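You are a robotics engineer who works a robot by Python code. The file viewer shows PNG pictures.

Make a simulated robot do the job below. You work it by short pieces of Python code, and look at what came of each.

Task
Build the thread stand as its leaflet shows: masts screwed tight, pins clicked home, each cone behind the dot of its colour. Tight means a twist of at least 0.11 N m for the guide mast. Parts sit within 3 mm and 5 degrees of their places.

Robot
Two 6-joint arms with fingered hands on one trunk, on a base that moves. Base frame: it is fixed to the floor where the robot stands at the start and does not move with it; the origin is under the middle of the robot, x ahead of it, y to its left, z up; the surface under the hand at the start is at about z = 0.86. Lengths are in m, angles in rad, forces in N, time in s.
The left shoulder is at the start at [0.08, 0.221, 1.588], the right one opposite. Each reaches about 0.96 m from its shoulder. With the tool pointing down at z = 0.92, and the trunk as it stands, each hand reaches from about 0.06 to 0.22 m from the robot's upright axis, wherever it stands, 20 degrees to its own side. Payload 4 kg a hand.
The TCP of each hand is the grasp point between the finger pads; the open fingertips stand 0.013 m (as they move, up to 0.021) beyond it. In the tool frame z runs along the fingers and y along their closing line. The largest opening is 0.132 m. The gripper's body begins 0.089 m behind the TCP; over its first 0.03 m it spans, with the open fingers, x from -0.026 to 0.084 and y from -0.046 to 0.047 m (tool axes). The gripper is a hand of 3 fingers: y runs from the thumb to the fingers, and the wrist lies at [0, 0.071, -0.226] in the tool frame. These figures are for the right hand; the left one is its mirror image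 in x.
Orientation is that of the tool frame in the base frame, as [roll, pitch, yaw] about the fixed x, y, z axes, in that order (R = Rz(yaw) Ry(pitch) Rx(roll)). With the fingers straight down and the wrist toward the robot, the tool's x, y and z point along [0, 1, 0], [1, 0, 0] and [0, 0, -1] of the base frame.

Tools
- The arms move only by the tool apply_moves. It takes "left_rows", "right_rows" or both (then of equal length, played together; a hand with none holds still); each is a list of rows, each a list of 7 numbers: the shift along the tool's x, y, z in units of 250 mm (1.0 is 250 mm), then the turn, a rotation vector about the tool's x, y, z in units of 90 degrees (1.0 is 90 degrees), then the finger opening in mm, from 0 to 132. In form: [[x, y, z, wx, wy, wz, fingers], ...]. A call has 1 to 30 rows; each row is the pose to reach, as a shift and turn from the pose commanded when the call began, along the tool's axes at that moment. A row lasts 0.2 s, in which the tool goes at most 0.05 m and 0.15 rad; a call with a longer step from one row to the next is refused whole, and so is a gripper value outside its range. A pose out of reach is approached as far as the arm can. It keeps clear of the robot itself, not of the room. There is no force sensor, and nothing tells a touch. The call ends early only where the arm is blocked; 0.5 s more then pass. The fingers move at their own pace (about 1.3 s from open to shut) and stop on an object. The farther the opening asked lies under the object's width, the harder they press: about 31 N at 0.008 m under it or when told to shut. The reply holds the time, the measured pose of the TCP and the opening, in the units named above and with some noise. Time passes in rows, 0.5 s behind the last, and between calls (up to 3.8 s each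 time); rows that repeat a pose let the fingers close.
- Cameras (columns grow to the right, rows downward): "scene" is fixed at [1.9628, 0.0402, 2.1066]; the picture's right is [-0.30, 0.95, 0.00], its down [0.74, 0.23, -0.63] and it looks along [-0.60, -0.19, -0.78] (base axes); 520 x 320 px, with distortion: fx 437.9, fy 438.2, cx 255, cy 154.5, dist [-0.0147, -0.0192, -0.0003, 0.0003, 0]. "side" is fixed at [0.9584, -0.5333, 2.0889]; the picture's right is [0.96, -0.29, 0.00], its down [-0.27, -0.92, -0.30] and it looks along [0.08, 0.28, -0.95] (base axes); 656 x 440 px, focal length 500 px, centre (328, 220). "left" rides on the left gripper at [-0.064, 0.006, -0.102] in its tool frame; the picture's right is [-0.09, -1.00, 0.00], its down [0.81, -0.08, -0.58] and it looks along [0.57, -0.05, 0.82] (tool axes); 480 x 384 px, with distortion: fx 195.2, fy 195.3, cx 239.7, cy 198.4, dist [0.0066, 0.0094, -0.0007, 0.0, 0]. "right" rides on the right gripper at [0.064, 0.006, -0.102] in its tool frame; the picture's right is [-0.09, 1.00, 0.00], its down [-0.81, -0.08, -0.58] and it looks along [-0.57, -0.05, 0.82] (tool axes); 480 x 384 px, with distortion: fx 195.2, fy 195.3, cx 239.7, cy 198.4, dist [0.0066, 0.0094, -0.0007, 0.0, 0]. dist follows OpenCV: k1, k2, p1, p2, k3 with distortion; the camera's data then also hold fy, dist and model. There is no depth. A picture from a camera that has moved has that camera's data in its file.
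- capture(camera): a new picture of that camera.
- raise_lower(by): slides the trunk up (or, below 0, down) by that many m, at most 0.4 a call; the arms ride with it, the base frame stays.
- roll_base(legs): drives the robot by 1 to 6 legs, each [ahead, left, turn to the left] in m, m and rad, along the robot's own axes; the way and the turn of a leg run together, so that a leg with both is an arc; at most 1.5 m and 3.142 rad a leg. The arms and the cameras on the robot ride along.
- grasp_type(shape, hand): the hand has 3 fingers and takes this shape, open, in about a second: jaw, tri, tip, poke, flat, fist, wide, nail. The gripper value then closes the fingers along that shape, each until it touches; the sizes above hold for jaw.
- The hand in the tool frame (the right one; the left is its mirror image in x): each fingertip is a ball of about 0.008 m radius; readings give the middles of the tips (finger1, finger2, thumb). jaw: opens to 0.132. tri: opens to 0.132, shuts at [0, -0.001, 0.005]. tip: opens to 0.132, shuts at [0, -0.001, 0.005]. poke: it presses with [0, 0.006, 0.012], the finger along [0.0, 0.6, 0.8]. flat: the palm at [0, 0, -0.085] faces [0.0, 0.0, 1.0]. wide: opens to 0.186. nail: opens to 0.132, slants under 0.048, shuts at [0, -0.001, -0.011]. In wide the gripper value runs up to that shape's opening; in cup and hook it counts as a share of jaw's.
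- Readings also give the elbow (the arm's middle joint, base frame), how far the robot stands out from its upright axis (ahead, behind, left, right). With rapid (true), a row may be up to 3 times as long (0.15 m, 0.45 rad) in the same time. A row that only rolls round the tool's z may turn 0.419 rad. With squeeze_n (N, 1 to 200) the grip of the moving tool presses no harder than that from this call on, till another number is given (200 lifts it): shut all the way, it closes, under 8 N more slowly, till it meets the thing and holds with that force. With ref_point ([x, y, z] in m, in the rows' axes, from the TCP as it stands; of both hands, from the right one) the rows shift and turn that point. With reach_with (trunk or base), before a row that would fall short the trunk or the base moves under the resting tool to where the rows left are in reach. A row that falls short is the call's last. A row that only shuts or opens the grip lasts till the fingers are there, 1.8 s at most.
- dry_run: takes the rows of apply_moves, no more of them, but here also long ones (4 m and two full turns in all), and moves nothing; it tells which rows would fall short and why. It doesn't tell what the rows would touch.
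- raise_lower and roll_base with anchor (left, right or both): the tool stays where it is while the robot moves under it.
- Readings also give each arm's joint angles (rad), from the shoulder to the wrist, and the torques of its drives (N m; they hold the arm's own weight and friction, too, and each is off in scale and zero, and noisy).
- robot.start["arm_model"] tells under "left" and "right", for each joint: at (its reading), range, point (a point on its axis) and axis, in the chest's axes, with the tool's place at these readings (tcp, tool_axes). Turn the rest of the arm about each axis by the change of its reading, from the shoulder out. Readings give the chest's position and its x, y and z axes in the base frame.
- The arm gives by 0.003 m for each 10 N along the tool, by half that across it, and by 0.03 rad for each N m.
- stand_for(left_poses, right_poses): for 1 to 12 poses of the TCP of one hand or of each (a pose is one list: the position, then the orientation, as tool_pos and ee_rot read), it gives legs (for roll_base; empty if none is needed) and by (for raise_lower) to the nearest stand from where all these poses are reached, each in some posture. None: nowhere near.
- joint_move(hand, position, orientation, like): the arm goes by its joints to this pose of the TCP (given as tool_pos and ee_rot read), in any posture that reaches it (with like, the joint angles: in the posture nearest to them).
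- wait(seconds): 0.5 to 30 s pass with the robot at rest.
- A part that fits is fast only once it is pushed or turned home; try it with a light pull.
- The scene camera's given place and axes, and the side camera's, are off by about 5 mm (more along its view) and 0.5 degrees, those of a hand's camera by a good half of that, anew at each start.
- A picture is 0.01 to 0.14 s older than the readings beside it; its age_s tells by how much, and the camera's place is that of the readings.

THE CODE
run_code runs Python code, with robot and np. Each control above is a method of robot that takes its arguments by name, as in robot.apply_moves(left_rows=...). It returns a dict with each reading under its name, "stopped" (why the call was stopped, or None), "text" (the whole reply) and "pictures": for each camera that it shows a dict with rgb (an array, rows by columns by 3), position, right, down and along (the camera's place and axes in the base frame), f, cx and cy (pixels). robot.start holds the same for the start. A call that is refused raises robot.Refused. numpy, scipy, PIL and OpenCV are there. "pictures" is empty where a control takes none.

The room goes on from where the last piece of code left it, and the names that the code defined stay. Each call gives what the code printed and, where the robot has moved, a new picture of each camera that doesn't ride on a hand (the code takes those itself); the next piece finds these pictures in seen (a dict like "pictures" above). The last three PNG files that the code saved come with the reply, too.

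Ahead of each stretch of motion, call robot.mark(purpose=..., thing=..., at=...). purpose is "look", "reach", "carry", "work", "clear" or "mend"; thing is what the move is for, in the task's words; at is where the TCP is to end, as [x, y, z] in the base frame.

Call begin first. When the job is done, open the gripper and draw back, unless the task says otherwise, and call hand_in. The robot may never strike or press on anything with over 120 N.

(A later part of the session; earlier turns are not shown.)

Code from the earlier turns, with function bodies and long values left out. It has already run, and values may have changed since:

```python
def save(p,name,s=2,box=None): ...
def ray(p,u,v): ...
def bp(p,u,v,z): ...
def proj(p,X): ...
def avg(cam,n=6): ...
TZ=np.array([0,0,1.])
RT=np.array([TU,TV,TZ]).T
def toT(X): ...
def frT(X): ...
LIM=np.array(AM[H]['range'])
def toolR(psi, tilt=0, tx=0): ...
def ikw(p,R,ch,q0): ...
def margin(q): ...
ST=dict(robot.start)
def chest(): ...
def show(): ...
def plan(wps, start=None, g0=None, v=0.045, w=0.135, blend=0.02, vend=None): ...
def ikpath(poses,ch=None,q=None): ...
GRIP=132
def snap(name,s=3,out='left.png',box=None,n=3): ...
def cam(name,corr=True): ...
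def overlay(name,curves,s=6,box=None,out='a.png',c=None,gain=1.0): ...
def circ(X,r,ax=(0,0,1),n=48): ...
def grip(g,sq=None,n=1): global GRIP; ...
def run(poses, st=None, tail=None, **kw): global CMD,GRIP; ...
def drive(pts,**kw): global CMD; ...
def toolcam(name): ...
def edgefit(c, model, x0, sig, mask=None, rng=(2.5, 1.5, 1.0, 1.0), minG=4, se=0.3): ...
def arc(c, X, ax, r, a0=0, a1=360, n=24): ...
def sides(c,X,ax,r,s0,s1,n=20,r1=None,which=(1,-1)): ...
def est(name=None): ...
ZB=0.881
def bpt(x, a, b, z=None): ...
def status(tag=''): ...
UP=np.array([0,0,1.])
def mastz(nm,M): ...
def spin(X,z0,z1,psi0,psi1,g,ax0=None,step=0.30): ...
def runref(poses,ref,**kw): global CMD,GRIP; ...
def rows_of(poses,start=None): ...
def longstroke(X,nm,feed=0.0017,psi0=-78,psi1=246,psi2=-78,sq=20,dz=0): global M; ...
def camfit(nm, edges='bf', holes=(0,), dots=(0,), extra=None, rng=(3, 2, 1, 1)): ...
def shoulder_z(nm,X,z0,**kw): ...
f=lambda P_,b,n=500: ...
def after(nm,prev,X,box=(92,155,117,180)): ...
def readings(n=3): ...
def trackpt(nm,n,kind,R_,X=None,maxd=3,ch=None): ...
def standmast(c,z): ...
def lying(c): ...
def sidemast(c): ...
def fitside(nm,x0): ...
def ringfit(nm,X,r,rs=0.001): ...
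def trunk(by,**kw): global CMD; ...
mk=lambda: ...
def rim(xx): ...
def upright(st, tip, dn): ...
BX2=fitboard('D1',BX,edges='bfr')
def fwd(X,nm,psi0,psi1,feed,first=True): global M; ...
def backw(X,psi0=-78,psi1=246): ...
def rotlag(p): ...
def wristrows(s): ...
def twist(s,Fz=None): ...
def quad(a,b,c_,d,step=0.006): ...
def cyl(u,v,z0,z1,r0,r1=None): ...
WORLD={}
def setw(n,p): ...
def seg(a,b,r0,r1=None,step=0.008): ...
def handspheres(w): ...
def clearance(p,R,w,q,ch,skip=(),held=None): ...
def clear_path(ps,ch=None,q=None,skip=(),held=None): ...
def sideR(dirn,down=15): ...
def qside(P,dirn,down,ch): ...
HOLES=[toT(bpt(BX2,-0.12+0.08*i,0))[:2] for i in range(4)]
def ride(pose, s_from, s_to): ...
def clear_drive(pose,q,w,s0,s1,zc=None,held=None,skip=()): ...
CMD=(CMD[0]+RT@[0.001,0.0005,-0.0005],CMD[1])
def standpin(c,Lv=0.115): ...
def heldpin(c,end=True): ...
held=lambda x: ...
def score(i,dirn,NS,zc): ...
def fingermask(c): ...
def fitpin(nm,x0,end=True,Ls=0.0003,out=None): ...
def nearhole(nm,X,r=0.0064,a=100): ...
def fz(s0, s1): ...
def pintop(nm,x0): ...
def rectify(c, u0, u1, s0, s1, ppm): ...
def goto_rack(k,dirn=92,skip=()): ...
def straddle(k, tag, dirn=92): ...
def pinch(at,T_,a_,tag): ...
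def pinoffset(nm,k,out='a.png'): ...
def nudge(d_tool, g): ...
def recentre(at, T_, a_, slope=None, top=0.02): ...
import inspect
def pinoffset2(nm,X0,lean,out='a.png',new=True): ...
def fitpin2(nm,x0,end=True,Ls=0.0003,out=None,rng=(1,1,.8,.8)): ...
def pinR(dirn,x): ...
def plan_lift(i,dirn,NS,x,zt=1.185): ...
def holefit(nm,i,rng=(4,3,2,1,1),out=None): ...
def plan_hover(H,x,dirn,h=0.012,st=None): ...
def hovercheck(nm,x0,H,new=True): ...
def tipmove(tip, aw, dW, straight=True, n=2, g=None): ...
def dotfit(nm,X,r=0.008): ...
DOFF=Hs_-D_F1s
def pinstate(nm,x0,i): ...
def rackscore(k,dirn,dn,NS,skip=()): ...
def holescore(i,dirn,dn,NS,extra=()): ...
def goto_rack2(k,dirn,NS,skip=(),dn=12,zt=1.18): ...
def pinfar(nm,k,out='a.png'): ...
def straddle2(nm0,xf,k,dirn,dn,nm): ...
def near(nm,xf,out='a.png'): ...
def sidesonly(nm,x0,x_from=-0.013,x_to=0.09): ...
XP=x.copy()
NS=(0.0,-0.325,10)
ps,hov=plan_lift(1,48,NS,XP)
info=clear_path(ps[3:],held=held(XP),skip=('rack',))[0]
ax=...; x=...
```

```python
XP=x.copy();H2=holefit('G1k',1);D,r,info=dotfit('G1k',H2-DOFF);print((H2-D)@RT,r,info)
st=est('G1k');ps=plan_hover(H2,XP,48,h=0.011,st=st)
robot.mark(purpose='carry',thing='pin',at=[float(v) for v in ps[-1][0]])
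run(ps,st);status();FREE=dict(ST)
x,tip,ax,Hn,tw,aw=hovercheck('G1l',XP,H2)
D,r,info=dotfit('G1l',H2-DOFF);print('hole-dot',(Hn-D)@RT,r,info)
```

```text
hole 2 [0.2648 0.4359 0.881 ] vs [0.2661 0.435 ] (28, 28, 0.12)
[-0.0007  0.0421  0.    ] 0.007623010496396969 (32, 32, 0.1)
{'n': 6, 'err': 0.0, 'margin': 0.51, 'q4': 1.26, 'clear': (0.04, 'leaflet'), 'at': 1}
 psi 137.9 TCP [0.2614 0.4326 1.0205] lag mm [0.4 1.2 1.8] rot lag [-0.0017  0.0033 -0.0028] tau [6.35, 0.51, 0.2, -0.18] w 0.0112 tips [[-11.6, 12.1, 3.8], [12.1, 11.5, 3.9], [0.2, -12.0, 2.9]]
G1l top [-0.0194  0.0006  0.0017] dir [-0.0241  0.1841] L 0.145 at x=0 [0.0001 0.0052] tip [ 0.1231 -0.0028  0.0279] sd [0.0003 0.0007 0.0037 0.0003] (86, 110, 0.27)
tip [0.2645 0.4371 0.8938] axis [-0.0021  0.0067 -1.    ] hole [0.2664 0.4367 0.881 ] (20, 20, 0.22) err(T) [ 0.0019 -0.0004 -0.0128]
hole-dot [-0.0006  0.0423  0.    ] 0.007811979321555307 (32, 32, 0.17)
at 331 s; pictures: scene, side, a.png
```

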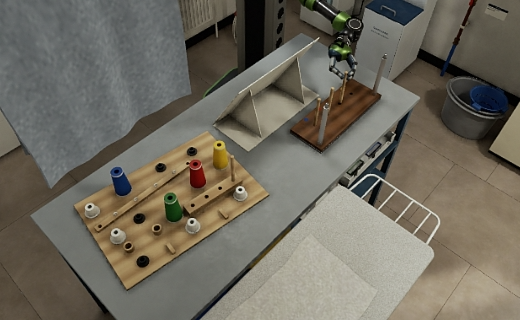

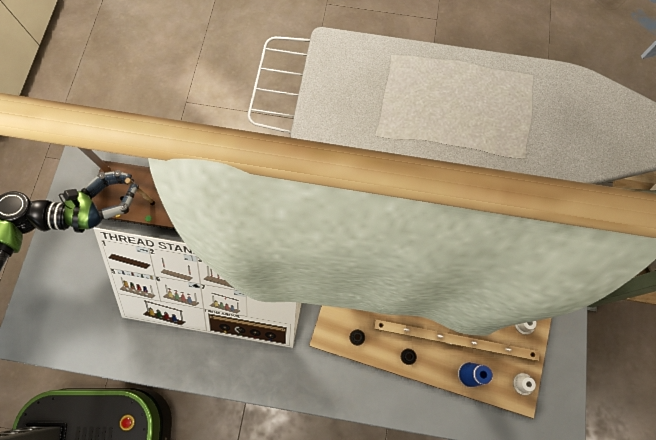

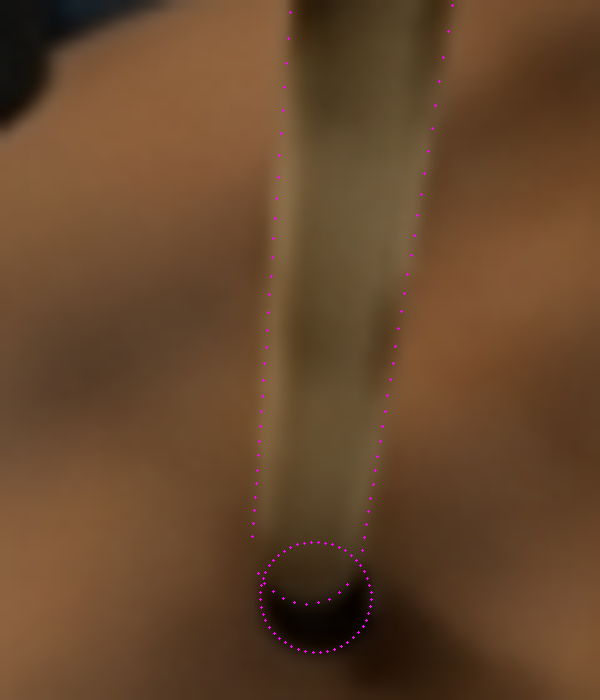

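```python
DOFF=Hn-D;xs,tips,axs_=x.copy(),tip.copy(),ax.copy()
run(tipmove(tip,aw,Hn-tw+0.003*UP,straight=False),CMD);status()
def dotcheck(nm,i):
    snap(nm,out=None);c=cam(nm);D,r,info=dotfit(nm,frT([*HOLES[i],ZB])-DOFF);Hn=D+DOFF;tw=c['t']+c['R']@tips;print('tip',toT(tw),(c['R']@axs_)@RT,'err',(Hn-tw)@RT,info)
    uv=proj(c,Hn).astype(int);overlay(nm,[c['t']+a@c['R'].T for a,_ in heldpin(toolcam(nm),True)(xs)]+[circ(Hn,0.0064)],14,(uv[0]-20,uv[1]-25,uv[0]+20,uv[1]+15),'a.png',gain=1.6);return Hn-tw
e=dotcheck('G1m',1)
```

```text
psi 138.0 TCP [0.2632 0.4317 1.0116] lag mm [0.3 0.7 2.7] rot lag [-0.0017  0.0033 -0.0008] tau [4.95, 0.18, 0.08, 0.0] w 0.0112 tips [[-11.6, 12.1, 3.8], [12.1, 11.5, 3.9], [0.2, -12.0, 2.9]]
tip [0.2662 0.4363 0.8852] [-0.0006  0.0062 -1.    ] err [-0.0006  0.0003 -0.0042] (32, 32, 0.12)
at 332 s; pictures: scene, side, a.png
```

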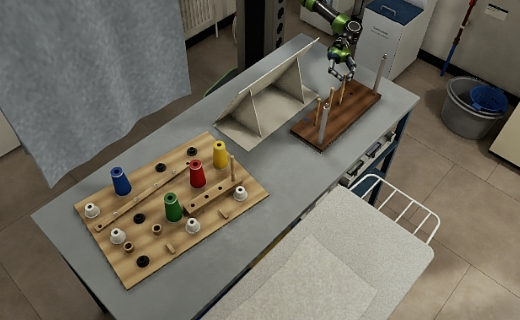

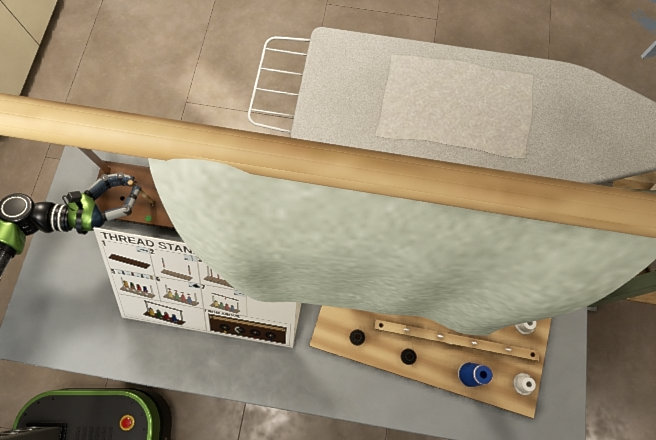

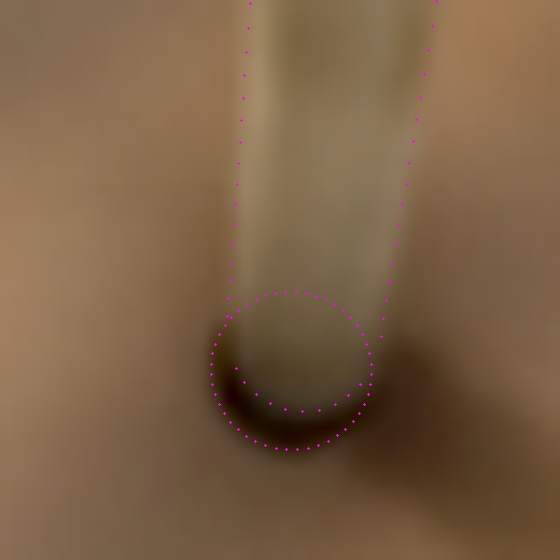

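```python
FREE=dict(ST);lat=np.array([e[0],e[1],0])*0.8
P0=CMD[0].copy();R0=CMD[1].copy()
robot.mark(purpose='work',thing='pin',at=[float(v) for v in P0+lat-0.014*UP])
run([(P0+lat-0.002*UP,R0,GRIP),(P0+lat-0.0055*UP,R0,GRIP),(P0+lat-0.009*UP,R0,GRIP)],CMD);status()
def pinstate(nm,x0,i):
    snap(nm,out=None);x,tip,ax=fitpin2(nm,x0,end=False,rng=(2,1.5,1,1));c=cam(nm)
    D,r,info=dotfit(nm,frT([*HOLES[i],ZB])-DOFF);top=c['t']+c['R']@x[:3]
    print('   top(T)',toT(top),'top-hole',(top-D-DOFF)@RT,'axis',(c['R']@ax)@RT,'Fz %.1f'%fz(FREE,ST))
    overlay(nm,[circ(D+DOFF,0.0064)],6,(195,140,295,300),'a.png',gain=1.4);return x,top-D-DOFF
x,dt=pinstate('G1n',xs,1)
```

```text
psi 138.0 TCP [0.263  0.4312 1.0002] lag mm [ 0.6 -0.   0.3] rot lag [-0.0039  0.0028 -0.0006] tau [6.58, 0.47, -0.03, -0.2] w 0.0066 tips [[-11.6, 11.3, 5.6], [11.9, 9.8, 4.5], [-0.8, -11.9, 4.0]]
G1n top [-0.0194 -0.0003  0.0016] dir [-0.0043  0.1844] L 0.145 at x=0 [-0.0004  0.0052] tip [ 0.1232 -0.001   0.0279] sd [0.001  0.001  0.0287 0.0003] (14, 100, 0.59)
   top(T) [0.2673 0.4338 1.0188] top-hole [ 0.0019 -0.0023  0.1378] axis [-0.0157  0.0169 -0.9997] Fz -2.0
at 335 s; pictures: scene, side, a.png
```

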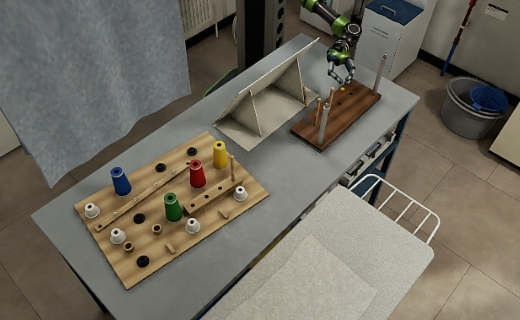

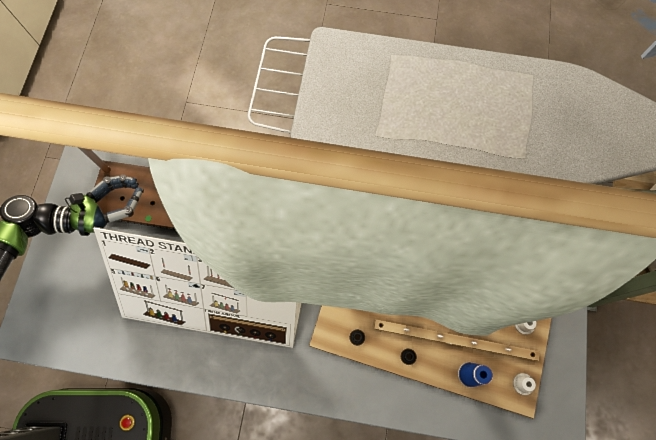

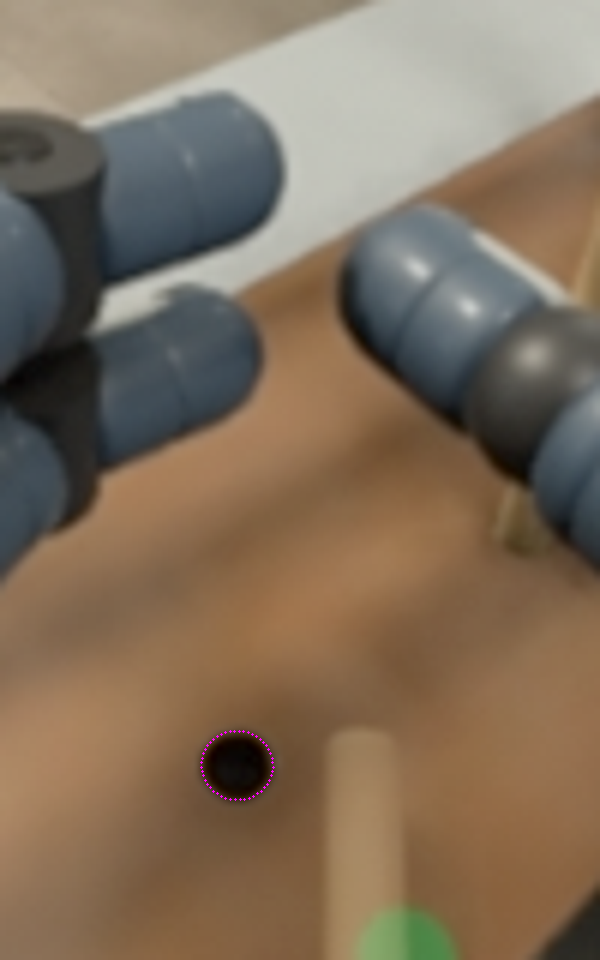

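```python
snap('G1o',s=2,out='left.png');show();print(ST['text'][:300])
save(avg('scene'),'a.png',6,(270,40,420,170));save(avg('side'),'b.png',5,(40,130,240,280))
```

```text
t 333.4 TCP(T) [0.263  0.4312 1.0002] psi 138.0 z(T) [ 0.6543  0.7349 -0.1786] grip 0.0066 stand [ 0.005 -0.33   9.545] chest z 1.5301
  q [1.365, 0.126, 0.0, 1.203, 1.461, -1.368, -0.126] tau [2.6, 11.41, -0.36, 6.58, 0.47, -0.03, -0.2]
clock: 333.4
left_tool_pos: [0.6504, -0.0053, 1.0002]
left_ee_rot: [2.986, 1.389, -2.919]
left_grip_width: 0.0066
left_shape: jaw
left_fingertips: [[-0.0116, 0.0113, 0.0056], [0.0119, 0.0098, 0.0045], [-0.0008, -0.0119, 0.004]]
left_joint angles: [1.365, 0.126, 0.0, 1.203, 1.461, -1.368, -0.126]
lef
at 335 s; pictures: left.png, a.png, b.png
```

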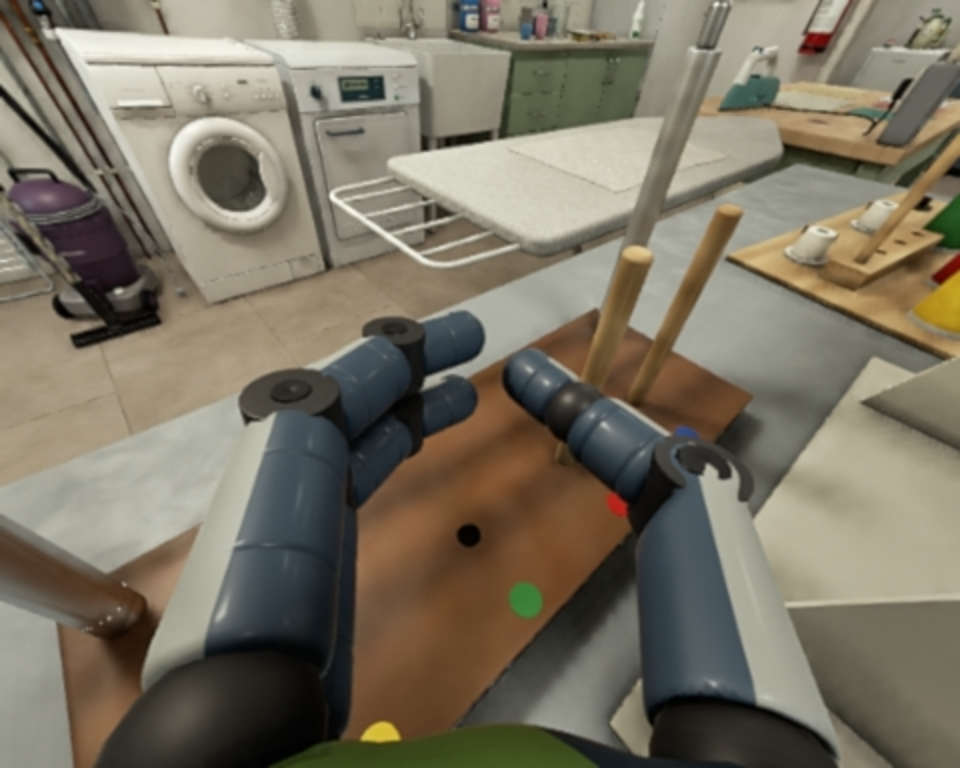

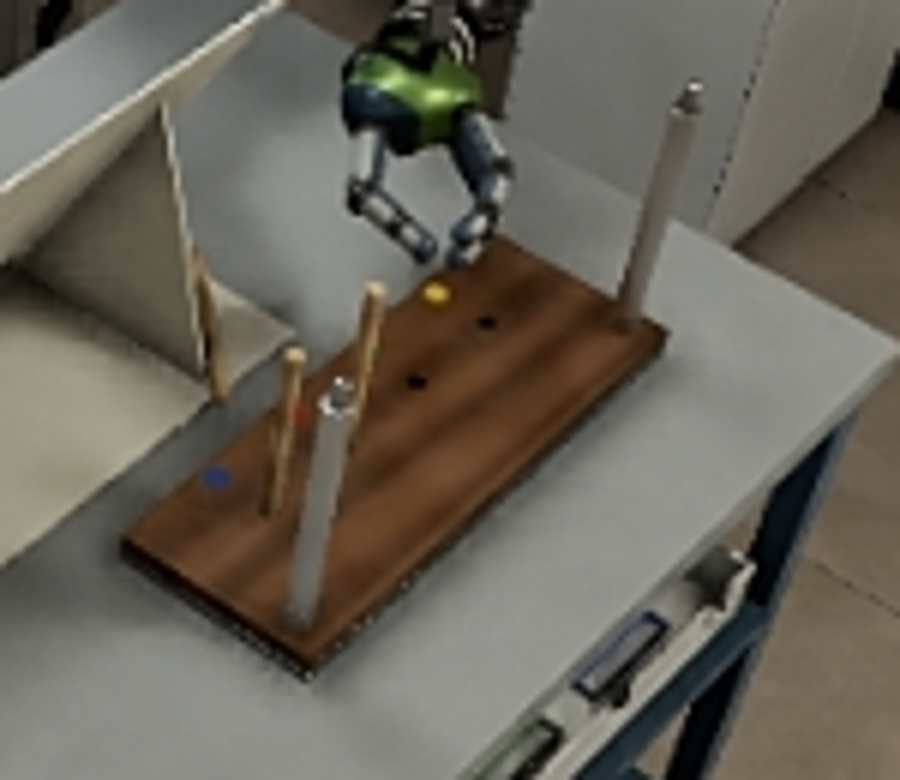

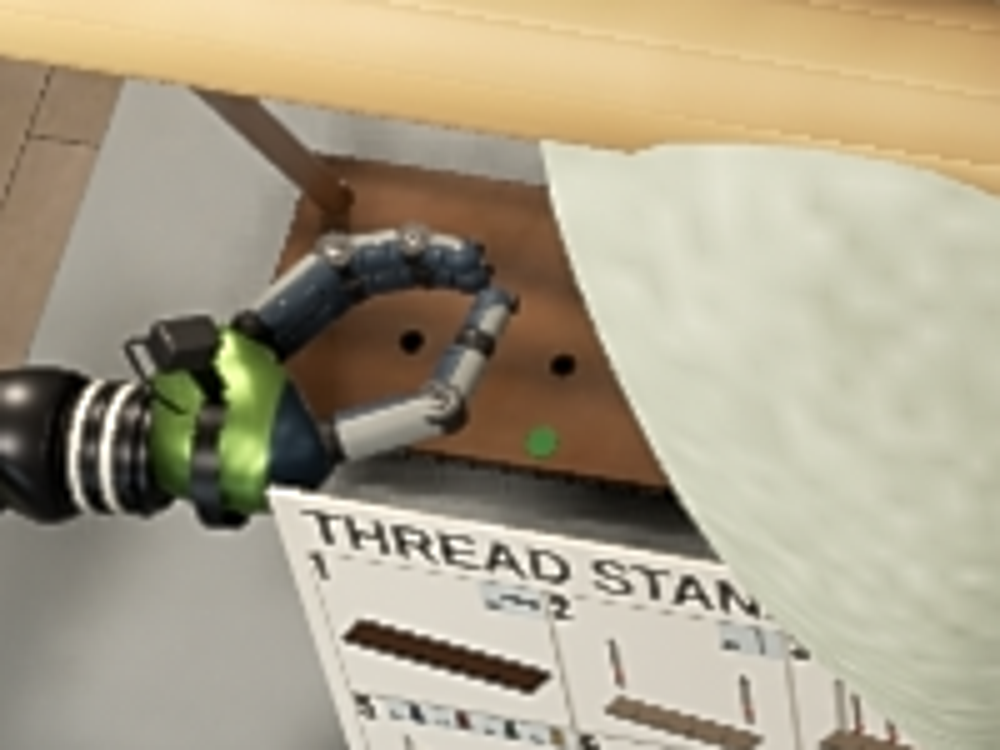

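```python
S=avg('scene',10);save(S,'a.png',14,(285,65,335,120))
for z in (0.866,0.870):
    for uv in ((307,106.5),(303.2,82)):
        print(z,uv,toT(bp(S,*uv,z)))
for nm,uv,z in (('plate corner',(270+293/6,40+333/6),0.863),('gusset tip',(270+205/6,40+378/6),0.864),('board FL corner',(270+500/6,40+235/6),ZB),('hole2',(270+417/6,40+382/6),ZB),('hole1',(270+488/6,40+323/6),ZB)):
    print(nm,toT(bp(S,uv[0]-.5,uv[1]-.5,z)))
L=WORLD['leaflet'].data;print(L.min(0),L.max(0),len(L))
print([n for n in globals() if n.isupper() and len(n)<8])
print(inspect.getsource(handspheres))
```

```text
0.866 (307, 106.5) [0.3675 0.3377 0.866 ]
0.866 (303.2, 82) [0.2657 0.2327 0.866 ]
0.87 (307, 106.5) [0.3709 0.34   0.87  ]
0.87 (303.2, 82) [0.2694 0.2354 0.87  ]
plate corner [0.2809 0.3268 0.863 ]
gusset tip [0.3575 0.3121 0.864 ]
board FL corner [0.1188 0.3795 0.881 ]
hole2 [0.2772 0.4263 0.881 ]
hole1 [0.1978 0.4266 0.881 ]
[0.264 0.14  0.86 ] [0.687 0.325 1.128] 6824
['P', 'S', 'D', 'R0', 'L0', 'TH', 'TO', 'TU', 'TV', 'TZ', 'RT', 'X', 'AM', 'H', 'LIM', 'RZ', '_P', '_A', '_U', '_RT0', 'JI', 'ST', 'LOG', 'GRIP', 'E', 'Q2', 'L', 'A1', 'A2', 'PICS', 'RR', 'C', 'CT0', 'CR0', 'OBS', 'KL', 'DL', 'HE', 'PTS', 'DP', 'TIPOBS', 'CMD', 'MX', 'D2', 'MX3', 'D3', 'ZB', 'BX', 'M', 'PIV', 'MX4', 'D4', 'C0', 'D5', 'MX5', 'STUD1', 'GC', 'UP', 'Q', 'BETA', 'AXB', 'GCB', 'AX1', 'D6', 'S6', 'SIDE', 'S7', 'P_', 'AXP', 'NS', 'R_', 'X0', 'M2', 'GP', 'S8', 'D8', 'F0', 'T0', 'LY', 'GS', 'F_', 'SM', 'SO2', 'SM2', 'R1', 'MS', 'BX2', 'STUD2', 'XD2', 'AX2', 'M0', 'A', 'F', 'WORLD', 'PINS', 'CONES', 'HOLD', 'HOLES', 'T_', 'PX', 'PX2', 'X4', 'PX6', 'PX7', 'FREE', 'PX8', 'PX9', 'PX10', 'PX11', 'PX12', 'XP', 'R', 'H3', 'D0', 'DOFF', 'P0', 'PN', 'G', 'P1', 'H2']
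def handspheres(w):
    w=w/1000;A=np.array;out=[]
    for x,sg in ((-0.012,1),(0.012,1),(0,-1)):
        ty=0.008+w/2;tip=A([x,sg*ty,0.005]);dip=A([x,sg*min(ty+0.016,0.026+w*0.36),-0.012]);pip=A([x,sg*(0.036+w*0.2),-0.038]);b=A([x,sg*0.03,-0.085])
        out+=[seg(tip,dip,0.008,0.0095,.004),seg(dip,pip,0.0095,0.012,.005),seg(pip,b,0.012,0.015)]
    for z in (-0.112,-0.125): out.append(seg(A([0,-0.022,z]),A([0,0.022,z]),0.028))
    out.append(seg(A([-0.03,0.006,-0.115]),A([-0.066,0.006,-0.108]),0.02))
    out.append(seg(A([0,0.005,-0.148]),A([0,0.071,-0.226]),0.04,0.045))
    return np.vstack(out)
at 335 s; pictures: a.png
```

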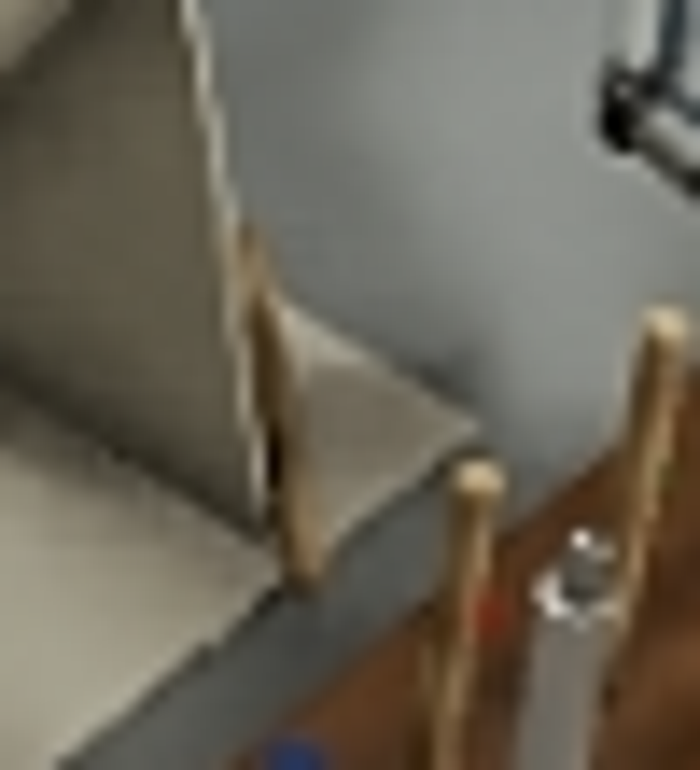

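```python
Bp=np.array([0.256,0.243,0.869]);Ap=np.array([0.358,0.348,0.869]);dP=(Ap-Bp)/np.linalg.norm(Ap-Bp)
Lf=WORLD['leaflet'].data
for z in (0.87,0.9,0.95,1.0,1.05,1.1,1.125):
    m=(abs(Lf[:,2]-z)<0.004)&(Lf[:,0]<0.28);print(z,Lf[m][:,1].min().round(3),Lf[m][:,1].max().round(3))
print(LIM)
q0=np.array(ST['left_joint angles'])
for psi in (136,):
  for tx in (-20,-12,0,12,20):
    for tilt in (0,-10):
        R=toolR(psi,tilt,tx);P=frT(Bp+dP*0.02)-R@np.array([0,0,0.004])
        ps=plan([(frT([0.18,0.33,1.02]),toolR(psi,-50,tx/2),26),(frT([0.19,0.26,0.97]),R,26),(P,R,26)],start=CMD,g0=26,blend=0.03)
        info,q=clear_path(ps);print(psi,tx,tilt,'z(T)',R[:,2]@RT,info,q,clearance(P,R,26,q,chest()))
```

```text
0.87 0.146 0.146
0.9 0.161 0.164
0.95 0.192 0.195
1.0 0.222 0.222
1.05 0.252 0.252
1.1 0.28 0.283
1.125 0.295 0.298
[[-1.8675  1.8675]
 [-1.1519  2.1642]
 [ 0.      0.    ]
 [ 0.0349  2.5656]
 [-2.8623  2.8623]
 [-2.0071  2.0071]
 [-3.002   3.002 ]]
136 -20 0 z(T) [-0.246   0.2376 -0.9397] {'n': 15, 'err': 0.0, 'margin': 0.12, 'q4': 1.32, 'clear': (-0.0343, 'leaflet'), 'at': 14} [ 0.8038  0.1005  0.      1.4284  0.3423 -1.5906  1.3952] (-0.0343, 'leaflet')
136 -20 -10 z(T) [-0.1327  0.355  -0.9254] {'n': 13, 'err': 0.0, 'margin': 0.27, 'q4': 1.33, 'clear': (-0.0262, 'leaflet'), 'at': 12} [ 0.8229 -0.0105  0.      1.5467  0.3773 -1.4438  1.3181] (-0.0262, 'leaflet')
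136 -12 0 z(T) [-0.1496  0.1444 -0.9781] {'n': 14, 'err': 0.0, 'margin': 0.06, 'q4': 1.32, 'clear': (-0.0486, 'leaflet:arm'), 'at': 13} [ 0.882   0.1205  0.      1.402   0.4721 -1.6448  1.327 ] (-0.0486, 'leaflet:arm')
136 -12 -10 z(T) [-0.0316  0.2666 -0.9633] {'n': 13, 'err': 0.0, 'margin': 0.18, 'q4': 1.32, 'clear': (-0.0293, 'leaflet'), 'at': 12} [ 0.909   0.0111  0.      1.5209  0.5154 -1.5185  1.2262] (-0.0293, 'leaflet')
136 0 0 z(T) [ 0.  0. -1.] {'n': 14, 'err': 0.0, 'margin': -0.03, 'q4': 1.31, 'clear': (-0.0218, 'leaflet'), 'at': 12} [ 0.9915  0.1679  0.      1.3133  0.6536 -1.7285  1.2348] (-0.0179, 'leaflet')
136 0 -10 z(T) [ 0.1206  0.1249 -0.9848] {'n': 13, 'err': 0.0, 'margin': 0.06, 'q4': 1.31, 'clear': (-0.023, 'leaflet'), 'at': 12} [ 1.0265  0.0645  0.      1.4314  0.7008 -1.6386  1.1101] (-0.023, 'leaflet')
136 12 0 z(T) [ 0.1496 -0.1444 -0.9781] {'n': 15, 'err': 0.0, 'margin': -0.12, 'q4': 1.16, 'clear': (0.0, 'leaflet'), 'at': 13} [ 1.0866  0.2377  0.      1.1612  0.8146 -1.8087  1.1456] (0.0054, 'leaflet')
136 12 -10 z(T) [ 0.2675 -0.0222 -0.9633] {'n': 13, 'err': 0.0, 'margin': -0.05, 'q4': 1.28, 'clear': (-0.0035, 'leaflet'), 'at': 12} [ 1.1244  0.1423  0.      1.2782  0.8585 -1.7563  1.0096] (-0.0035, 'leaflet')
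136 20 0 z(T) [ 0.246  -0.2376 -0.9397] {'n': 15, 'err': 0.0, 'margin': -0.16, 'q4': 1.02, 'clear': (0.0163, 'leaflet'), 'at': 13} [ 1.1405  0.3003  0.      1.0164  0.9069 -1.857   1.0789] (0.0185, 'leaflet')
136 20 -10 z(T) [ 0.3594 -0.1202 -0.9254] {'n': 14, 'err': 0.0, 'margin': -0.12, 'q4': 1.14, 'clear': (0.0139, 'leaflet'), 'at': 13} [ 1.1773  0.2095  0.      1.1352  0.9465 -1.8285  0.9415] (0.0139, 'leaflet')
at 335 s; pictures: none, as the robot has not moved
```

```python
setw('board',np.array([toT(bpt(BX2,a,b,z)) for a in np.arange(-0.2,0.201,0.005) for b in np.arange(-0.057,0.092,0.005) for z in (ZB,)]))
Rl=toolR(136,-28,14)
ps=plan([(frT([0.185,0.345,1.0]),toolR(137,-62,5),26),(frT([0.20,0.255,0.945]),Rl,26)],start=CMD,g0=GRIP,blend=0.03)
info,q=clear_path(ps);print(info,q)
assert info['margin']>0.05 and info['clear'][0]>0.02
robot.mark(purpose='mend',thing='pin',at=[float(v) for v in ps[-1][0]])
run(ps,CMD);status();snap('H1',s=3,out='left.png');None
```

```text
{'n': 9, 'err': 0.0, 'margin': 0.05, 'q4': 1.28, 'clear': (0.0431, 'leaflet'), 'at': 8} [ 1.3992 -0.0356  0.      1.6273  0.9852 -1.9538  0.769 ]
Traceback (most recent call last):
  File "code158", line 5, in <module>
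    assert info['margin']>0.05 and info['clear'][0]>0.02
           ^^^^^^^^^^^^^^^^^^^^^^^^^^^^^^^^^^^^^^^^^^^^^
AssertionError
at 335 s; pictures: none, as the robot has not moved
```

```python
Rl=toolR(136,-34,12)
ps=plan([(frT([0.185,0.345,1.0]),toolR(137,-62,5),26),(frT([0.205,0.25,0.94]),Rl,26)],start=CMD,g0=GRIP,blend=0.03)
info,q=clear_path(ps);print(info,q)
assert info['margin']>0.08 and info['clear'][0]>0.02
robot.mark(purpose='mend',thing='pin',at=[float(v) for v in ps[-1][0]])
run(ps,CMD);status();snap('H1',s=3,out='left.png');None
```

```text
{'n': 8, 'err': 0.0, 'margin': 0.13, 'q4': 1.28, 'clear': (0.0381, 'leaflet'), 'at': 7} [ 1.4111 -0.0977  0.      1.6555  0.9991 -1.8776  0.6571]
 psi 129.3 TCP [0.2049 0.2519 0.9394] lag mm [-0.1  1.9 -0.6] rot lag [ 0.0035 -0.0001  0.0019] tau [5.99, 0.45, 0.02, -0.16] w 0.0262 tips [[-11.0, 21.2, 4.6], [12.3, 20.8, 5.6], [0.1, -21.9, 3.7]]
at 337 s; pictures: scene, side, left.png
```

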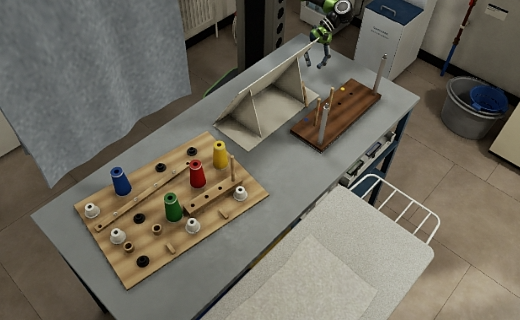

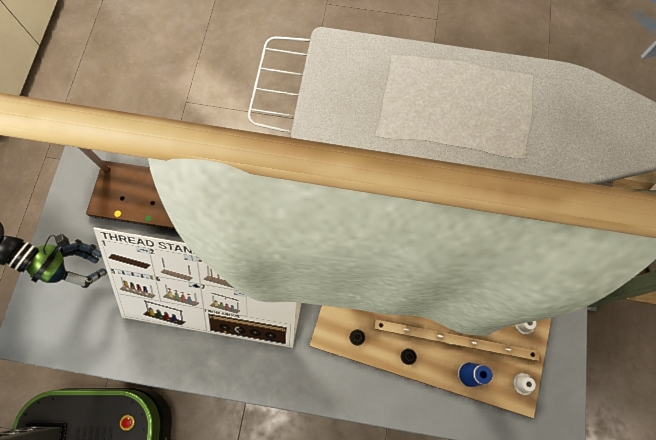

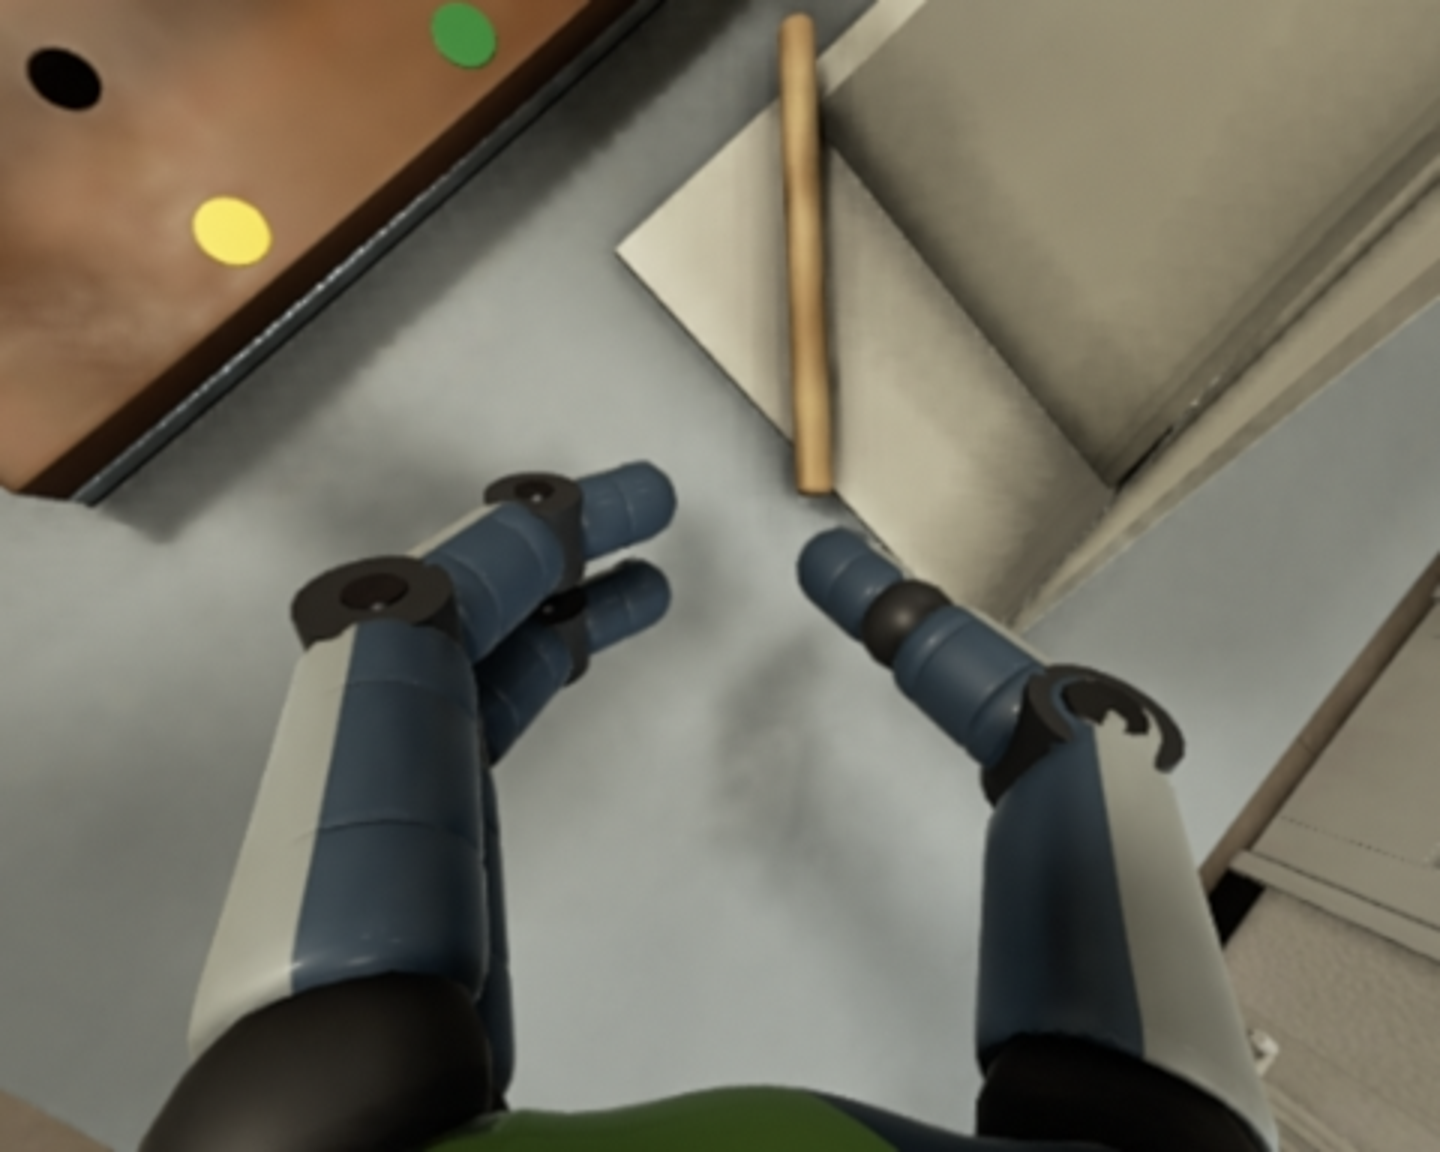

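```python
c=cam('H1')
def lying(c):
    def m(x):
        ax=np.array([np.cos(x[3])*np.cos(x[4]),np.sin(x[3])*np.cos(x[4]),np.sin(x[4])])@RT.T;B=frT(x[:3])
        o=sides(c,B,ax,0.006,0.004,0.141,40)
        for E_,sg in ((B,-1),(B+ax*0.145,1)):
            # the outline of each end: near arc if the end faces away, far arc if it faces the camera
            faces=(c['position']-E_)@ax*sg>0
            o.append(arc(c,E_-sg*ax*0.0005,ax,0.0056,*( (120,240) if faces else (-60,60)),8))
        return o
    return m
a=toT(bp(c,797/3-.5,18/3-.5,0.872));b=toT(bp(c,815/3-.5,492/3-.5,0.866));print(a,b)
xl,sd,info=edgefit(c,lying(c),[b[0],b[1],0.868,np.arctan2(*(a-b)[1::-1]),0],[.005,.005,.005,.05,.01],rng=(3,2,1.5,1,1));print(xl,np.degrees(xl[3]),sd,info)
for z in (0.860,0.863):
  print(z)
  for nm,uv in (('plate corner',(616,248)),('plate edge',(790,440)),('plate front corner',(1000,650)),('gusset front',(1115,485)),('gusset back',(826,140)),('board low corner',(92,505))):
    print('  ',nm,toT(bp(c,uv[0]/3-.5,uv[1]/3-.5,z)))
for nm,uv in (('hole1',(65,78)),('yel dot',(232,231)),('grn dot',(463,35))): print(nm,toT(bp(c,uv[0]/3-.5,uv[1]/3-.5,ZB)))
overlay('H1',[a for a,_ in lying(c)(xl)],6,(195,0,345,190),'a.png');print(TZ)
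```

```text
[0.3573 0.3475 0.872 ] [0.2581 0.2381 0.866 ]
[0.2616 0.2358 0.8624 0.8481 0.0014] 48.59191194143989 [0.0005 0.0003 0.0014 0.0038 0.0091] (57, 96, 0.44)
0.86
   plate corner [0.2672 0.3392 0.86  ]
   plate edge [0.2667 0.2561 0.86  ]
   plate front corner [0.2715 0.142  0.86  ]
   gusset front [0.3534 0.1503 0.86  ]
   gusset back [0.3494 0.3187 0.86  ]
   board low corner [0.1074 0.3796 0.86  ]
0.863
   plate corner [0.2659 0.3382 0.863 ]
   plate edge [0.2654 0.2563 0.863 ]
   plate front corner [0.2701 0.144  0.863 ]
   gusset front [0.3508 0.1521 0.863 ]
   gusset back [0.3469 0.318  0.863 ]
   board low corner [0.1086 0.378  0.863 ]
hole1 [0.1863 0.4356 0.881 ]
yel dot [0.1866 0.3941 0.881 ]
grn dot [0.2665 0.395  0.881 ]
[0. 0. 1.]
at 337 s; pictures: a.png
```

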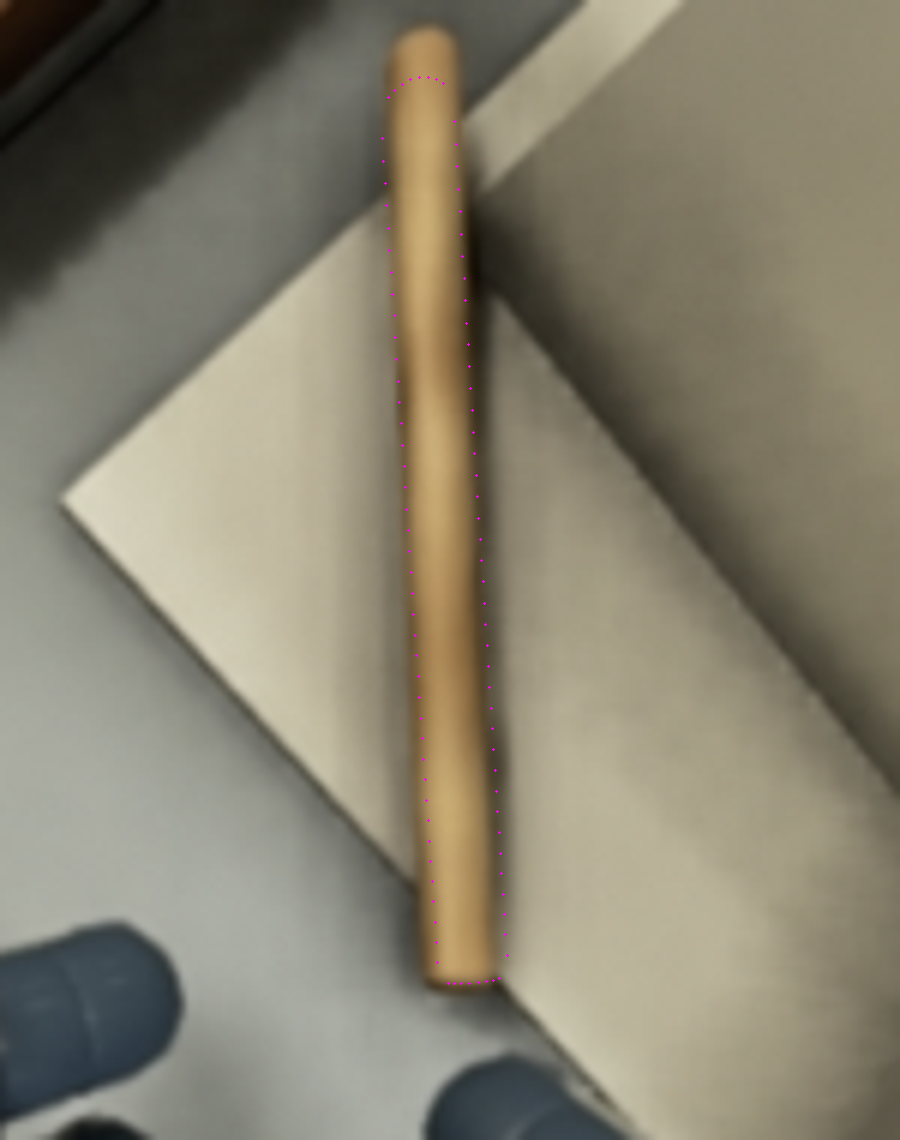

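```python
uA=(195+425/6-.5,27/6-.5);uB=(195+462/6-.5,988/6-.5)
for z in (0.866,0.868,0.870,0.872):
    a=toT(bp(c,*uA,z+0.0045));b=toT(bp(c,*uB,z));print(z,a,b,np.linalg.norm((a-b)[:2]))
a=toT(bp(c,*uA,0.8745));b=toT(bp(c,*uB,0.870))
xl,sd,info=edgefit(c,lying(c),[b[0],b[1],0.870,np.arctan2(*(a-b)[1::-1]),0],[.005,.005,.005,.05,.003],rng=(1.5,1.2,1,1));print(xl,np.degrees(xl[3]),sd,info)
overlay('H1',[a for a,_ in lying(c)(xl)],6,(195,0,345,190),'a.png')
overlay('H1',[],10,(0,110,120,190),'b.png',gain=1.6);None
```

```text
0.866 [0.3598 0.349  0.8705] [0.2579 0.2373 0.866 ] 0.15118354610314375
0.868 [0.3579 0.3481 0.8725] [0.2571 0.2377 0.868 ] 0.14954724946601475
0.87 [0.356  0.3473 0.8745] [0.2563 0.2381 0.87  ] 0.14791095552795155
0.872 [0.3541 0.3465 0.8765] [0.2556 0.2384 0.872 ] 0.14627466437953252
[0.2557 0.2399 0.8709 0.8178 0.0024] 46.85894728261758 [0.0003 0.0001 0.0005 0.0017 0.0029] (82, 96, 0.35)
at 337 s; pictures: a.png, b.png
```

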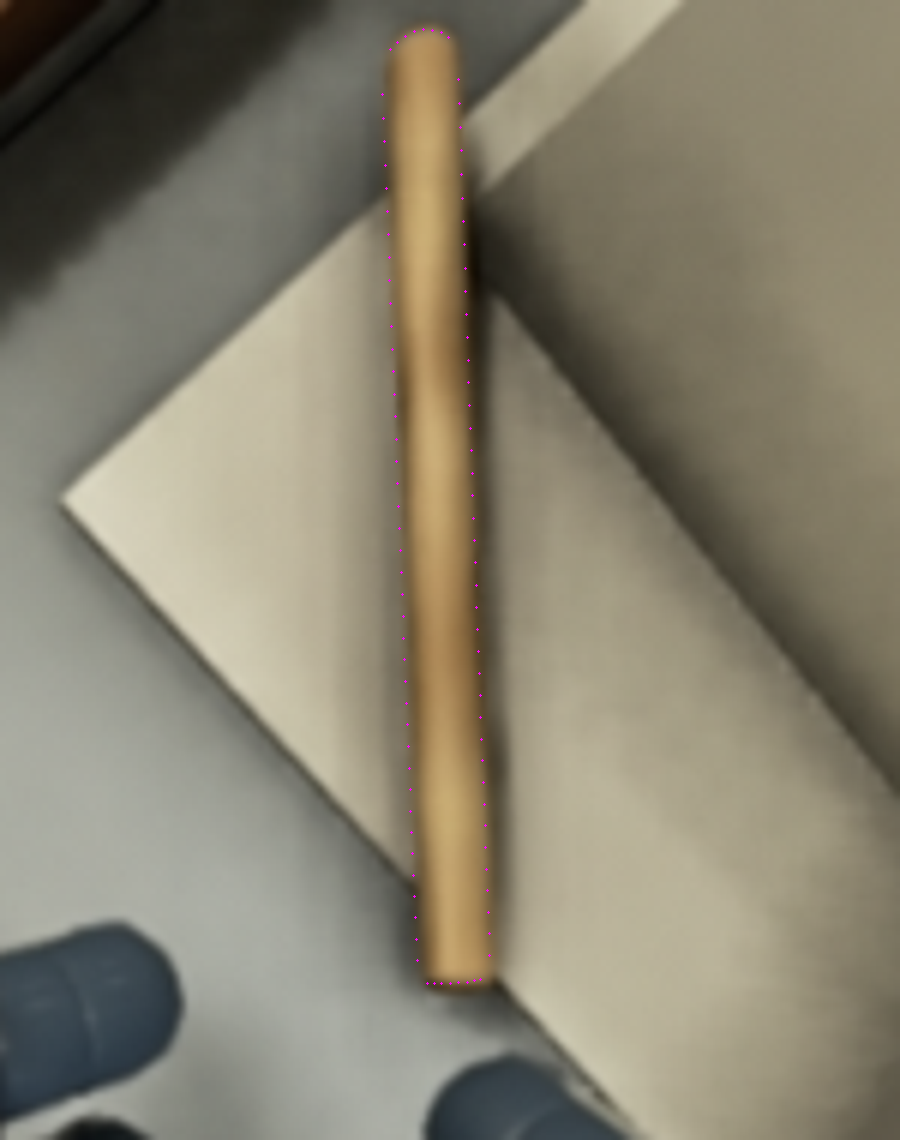

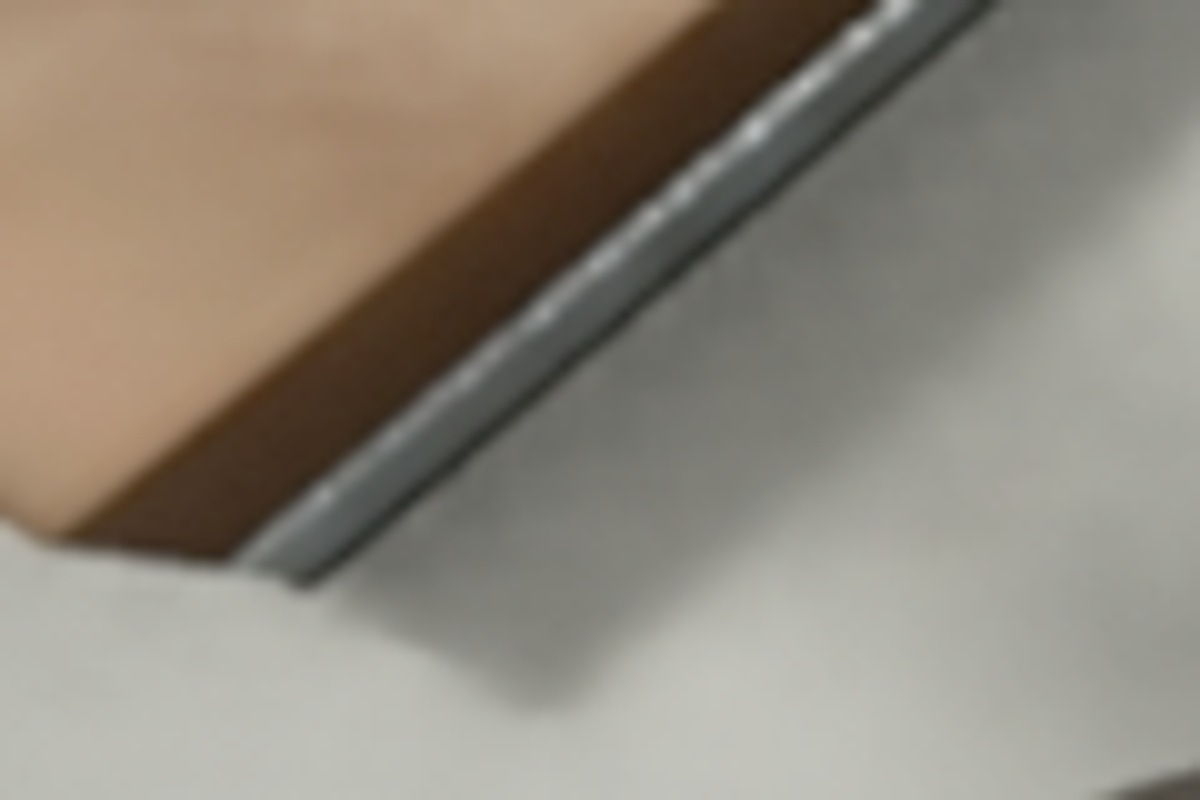

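```python
T0_=bp(c,5.5-.5,110+54.3-.5,ZB);print('corner',toT(T0_))
for nm,uv in (('wood bottom',(23.2,56.3)),('steel bottom',(30.5,58.8))):
    r=ray(c,uv[0]-.5,110+uv[1]-.5);o=c['position'];s=((T0_-o)[:2]@r[:2])/(r[:2]@r[:2]);print(nm,toT(o+r*s))
# along the front edge
e1=toT(bp(c,71.5-.5,110-.5,ZB));print('top edge',e1)
for nm,u_ in (('wood bottom',87.5),('steel bottom',100.0)):
    r=ray(c,u_-.5,110-.5)@RT;o=toT(c['position']);s=(e1[1]+0.0005-o[1])/r[1];print(nm,o+r*s)
print(toT(c['position']))
```

```text
corner [0.1078 0.3795 0.881 ]
wood bottom [0.1082 0.3798 0.8673]
steel bottom [0.1073 0.3792 0.8605]
top edge [0.1657 0.3803 0.881 ]
wood bottom [0.1729 0.3808 0.8688]
steel bottom [0.1795 0.3808 0.8584]
[0.1841 0.2719 1.056 ]
at 337 s; pictures: none, as the robot has not moved
```

```python
ZT=0.8605;ZPL=0.8648
Bp=np.array([xl[0],xl[1],0.8708]);ang=xl[3];dP=np.array([np.cos(ang),np.sin(ang),0]);psiP=np.degrees(ang)+90
def ballfloor(u):  # lowest centre height of a tip ball at u
    d=0.265-u
    if d<=0: return ZPL+0.008
    if d>=0.008: return ZT+0.008
    return max(ZT+0.008,ZPL+np.sqrt(0.008**2-d*d))
qg=np.array([1.14,0.2,0,1.15,0.9,-1.8,1.0])
for s in (0.014,0.017,0.020):
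  for tilt in (0,-5,-10):
    for tx in (8,11,14,17):
        R=toolR(psiP,tilt,tx);Rt=RT.T@R;G=Bp+dP*s
        best=None
        for h in np.arange(0,0.008,0.0001):
            P=G+[0,0,h]-Rt@np.array([0,0,0.0047]);ok=True
            for w in (0.0115,0.015,0.019):
                for t in ([-0.012,w,0.005],[0.012,w,0.005],[0,-w,0.004]):
                    X_=P+Rt@np.array(t);ok&=X_[2]>=ballfloor(X_[0])-0.0003
            if ok: break
        q,e=ikw(frT(P),R,chest(),qg);cl=clearance(frT(P),R,22,q,chest())
        if cl[0]>-0.002: print(s,tilt,tx,'offset %.1f'%(h*1000),cl,'margin %.2f'%margin(q))
```

```text
0.014 0 14 offset 5.4 (-0.0014, 'leaflet') margin 0.17
0.014 0 17 offset 6.2 (0.004, 'leaflet') margin 0.15
0.014 -5 17 offset 5.2 (0.0022, 'leaflet') margin 0.17
0.014 -10 17 offset 5.3 (0.0036, 'leaflet') margin 0.19
0.017 0 14 offset 6.1 (-0.0002, 'leaflet') margin 0.17
0.017 0 17 offset 7.1 (0.0046, 'leaflet') margin 0.15
0.017 -5 17 offset 6.2 (0.002, 'leaflet') margin 0.17
0.017 -10 17 offset 5.3 (0.003, 'leaflet') margin 0.19
0.02 0 14 offset 6.6 (0.0012, 'leaflet') margin 0.17
0.02 0 17 offset 7.6 (0.0057, 'leaflet') margin 0.15
0.02 -5 17 offset 6.5 (0.0024, 'leaflet') margin 0.17
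0.02 -10 17 offset 5.4 (0.0026, 'leaflet') margin 0.20
at 337 s; pictures: none, as the robot has not moved
```

```python
Rv_=toolR(psiP,0,17);Gw=frT(Bp+dP*0.021)
Pc=Gw-Rv_@np.array([0,-0.0003,0.012])
pre=Pc-Rv_[:,2]*0.011
st=est('H1')
ps=plan([(frT([0.232,0.262,0.912]),toolR(psiP,-10,17),9),(pre,Rv_,7)],start=st,g0=26,v=0.02,w=0.11,blend=0.012)
info,q=clear_path(ps);print(info,q,[clearance(p,R,g,q,chest())[0] for p,R,g in ps],clearance(Pc,Rv_,7,q,chest()))
Qs,E=ikpath(ps);print(Qs[:,5])
```

```text
{'n': 7, 'err': 0.0, 'margin': 0.08, 'q4': 1.17, 'clear': (0.0056, 'leaflet'), 'at': 6} [ 1.1328  0.2526  0.      1.1671  0.8913 -1.8812  1.1632] [0.0357, 0.0304, 0.0267, 0.0266, 0.0187, 0.0064, 0.0056] (0.0083, 'leaflet')
[-1.8801 -1.8976 -1.9151 -1.9308 -1.923  -1.8948 -1.8812]
at 337 s; pictures: none, as the robot has not moved
```

```python
edge=np.array([frT([0.264,0.14+0.158*t,0.86+0.268*t]) for t in np.linspace(0,0.6,40)])
edge2=np.array([frT([0.270,0.14+0.158*t,0.86+0.268*t]) for t in np.linspace(0,0.6,14)])
overlay('H1',[edge,edge2],6,(310,60,480,230),'a.png')
Sd=avg('side',6);im=overlay(None,[np.array([frT([0.264,0.14+0.158*t,0.86+0.268*t]) for t in np.linspace(0,1,30)]),np.array([frT(toT(bpt(BX2,a,-0.057))) for a in np.linspace(-0.2,0,20)]),np.array([frT([*HOLES[0],ZB]),frT([*HOLES[1],ZB])])],6,(30,180,180,330),'b.png',c=Sd)
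```

```text
at 337 s; pictures: a.png, b.png
```

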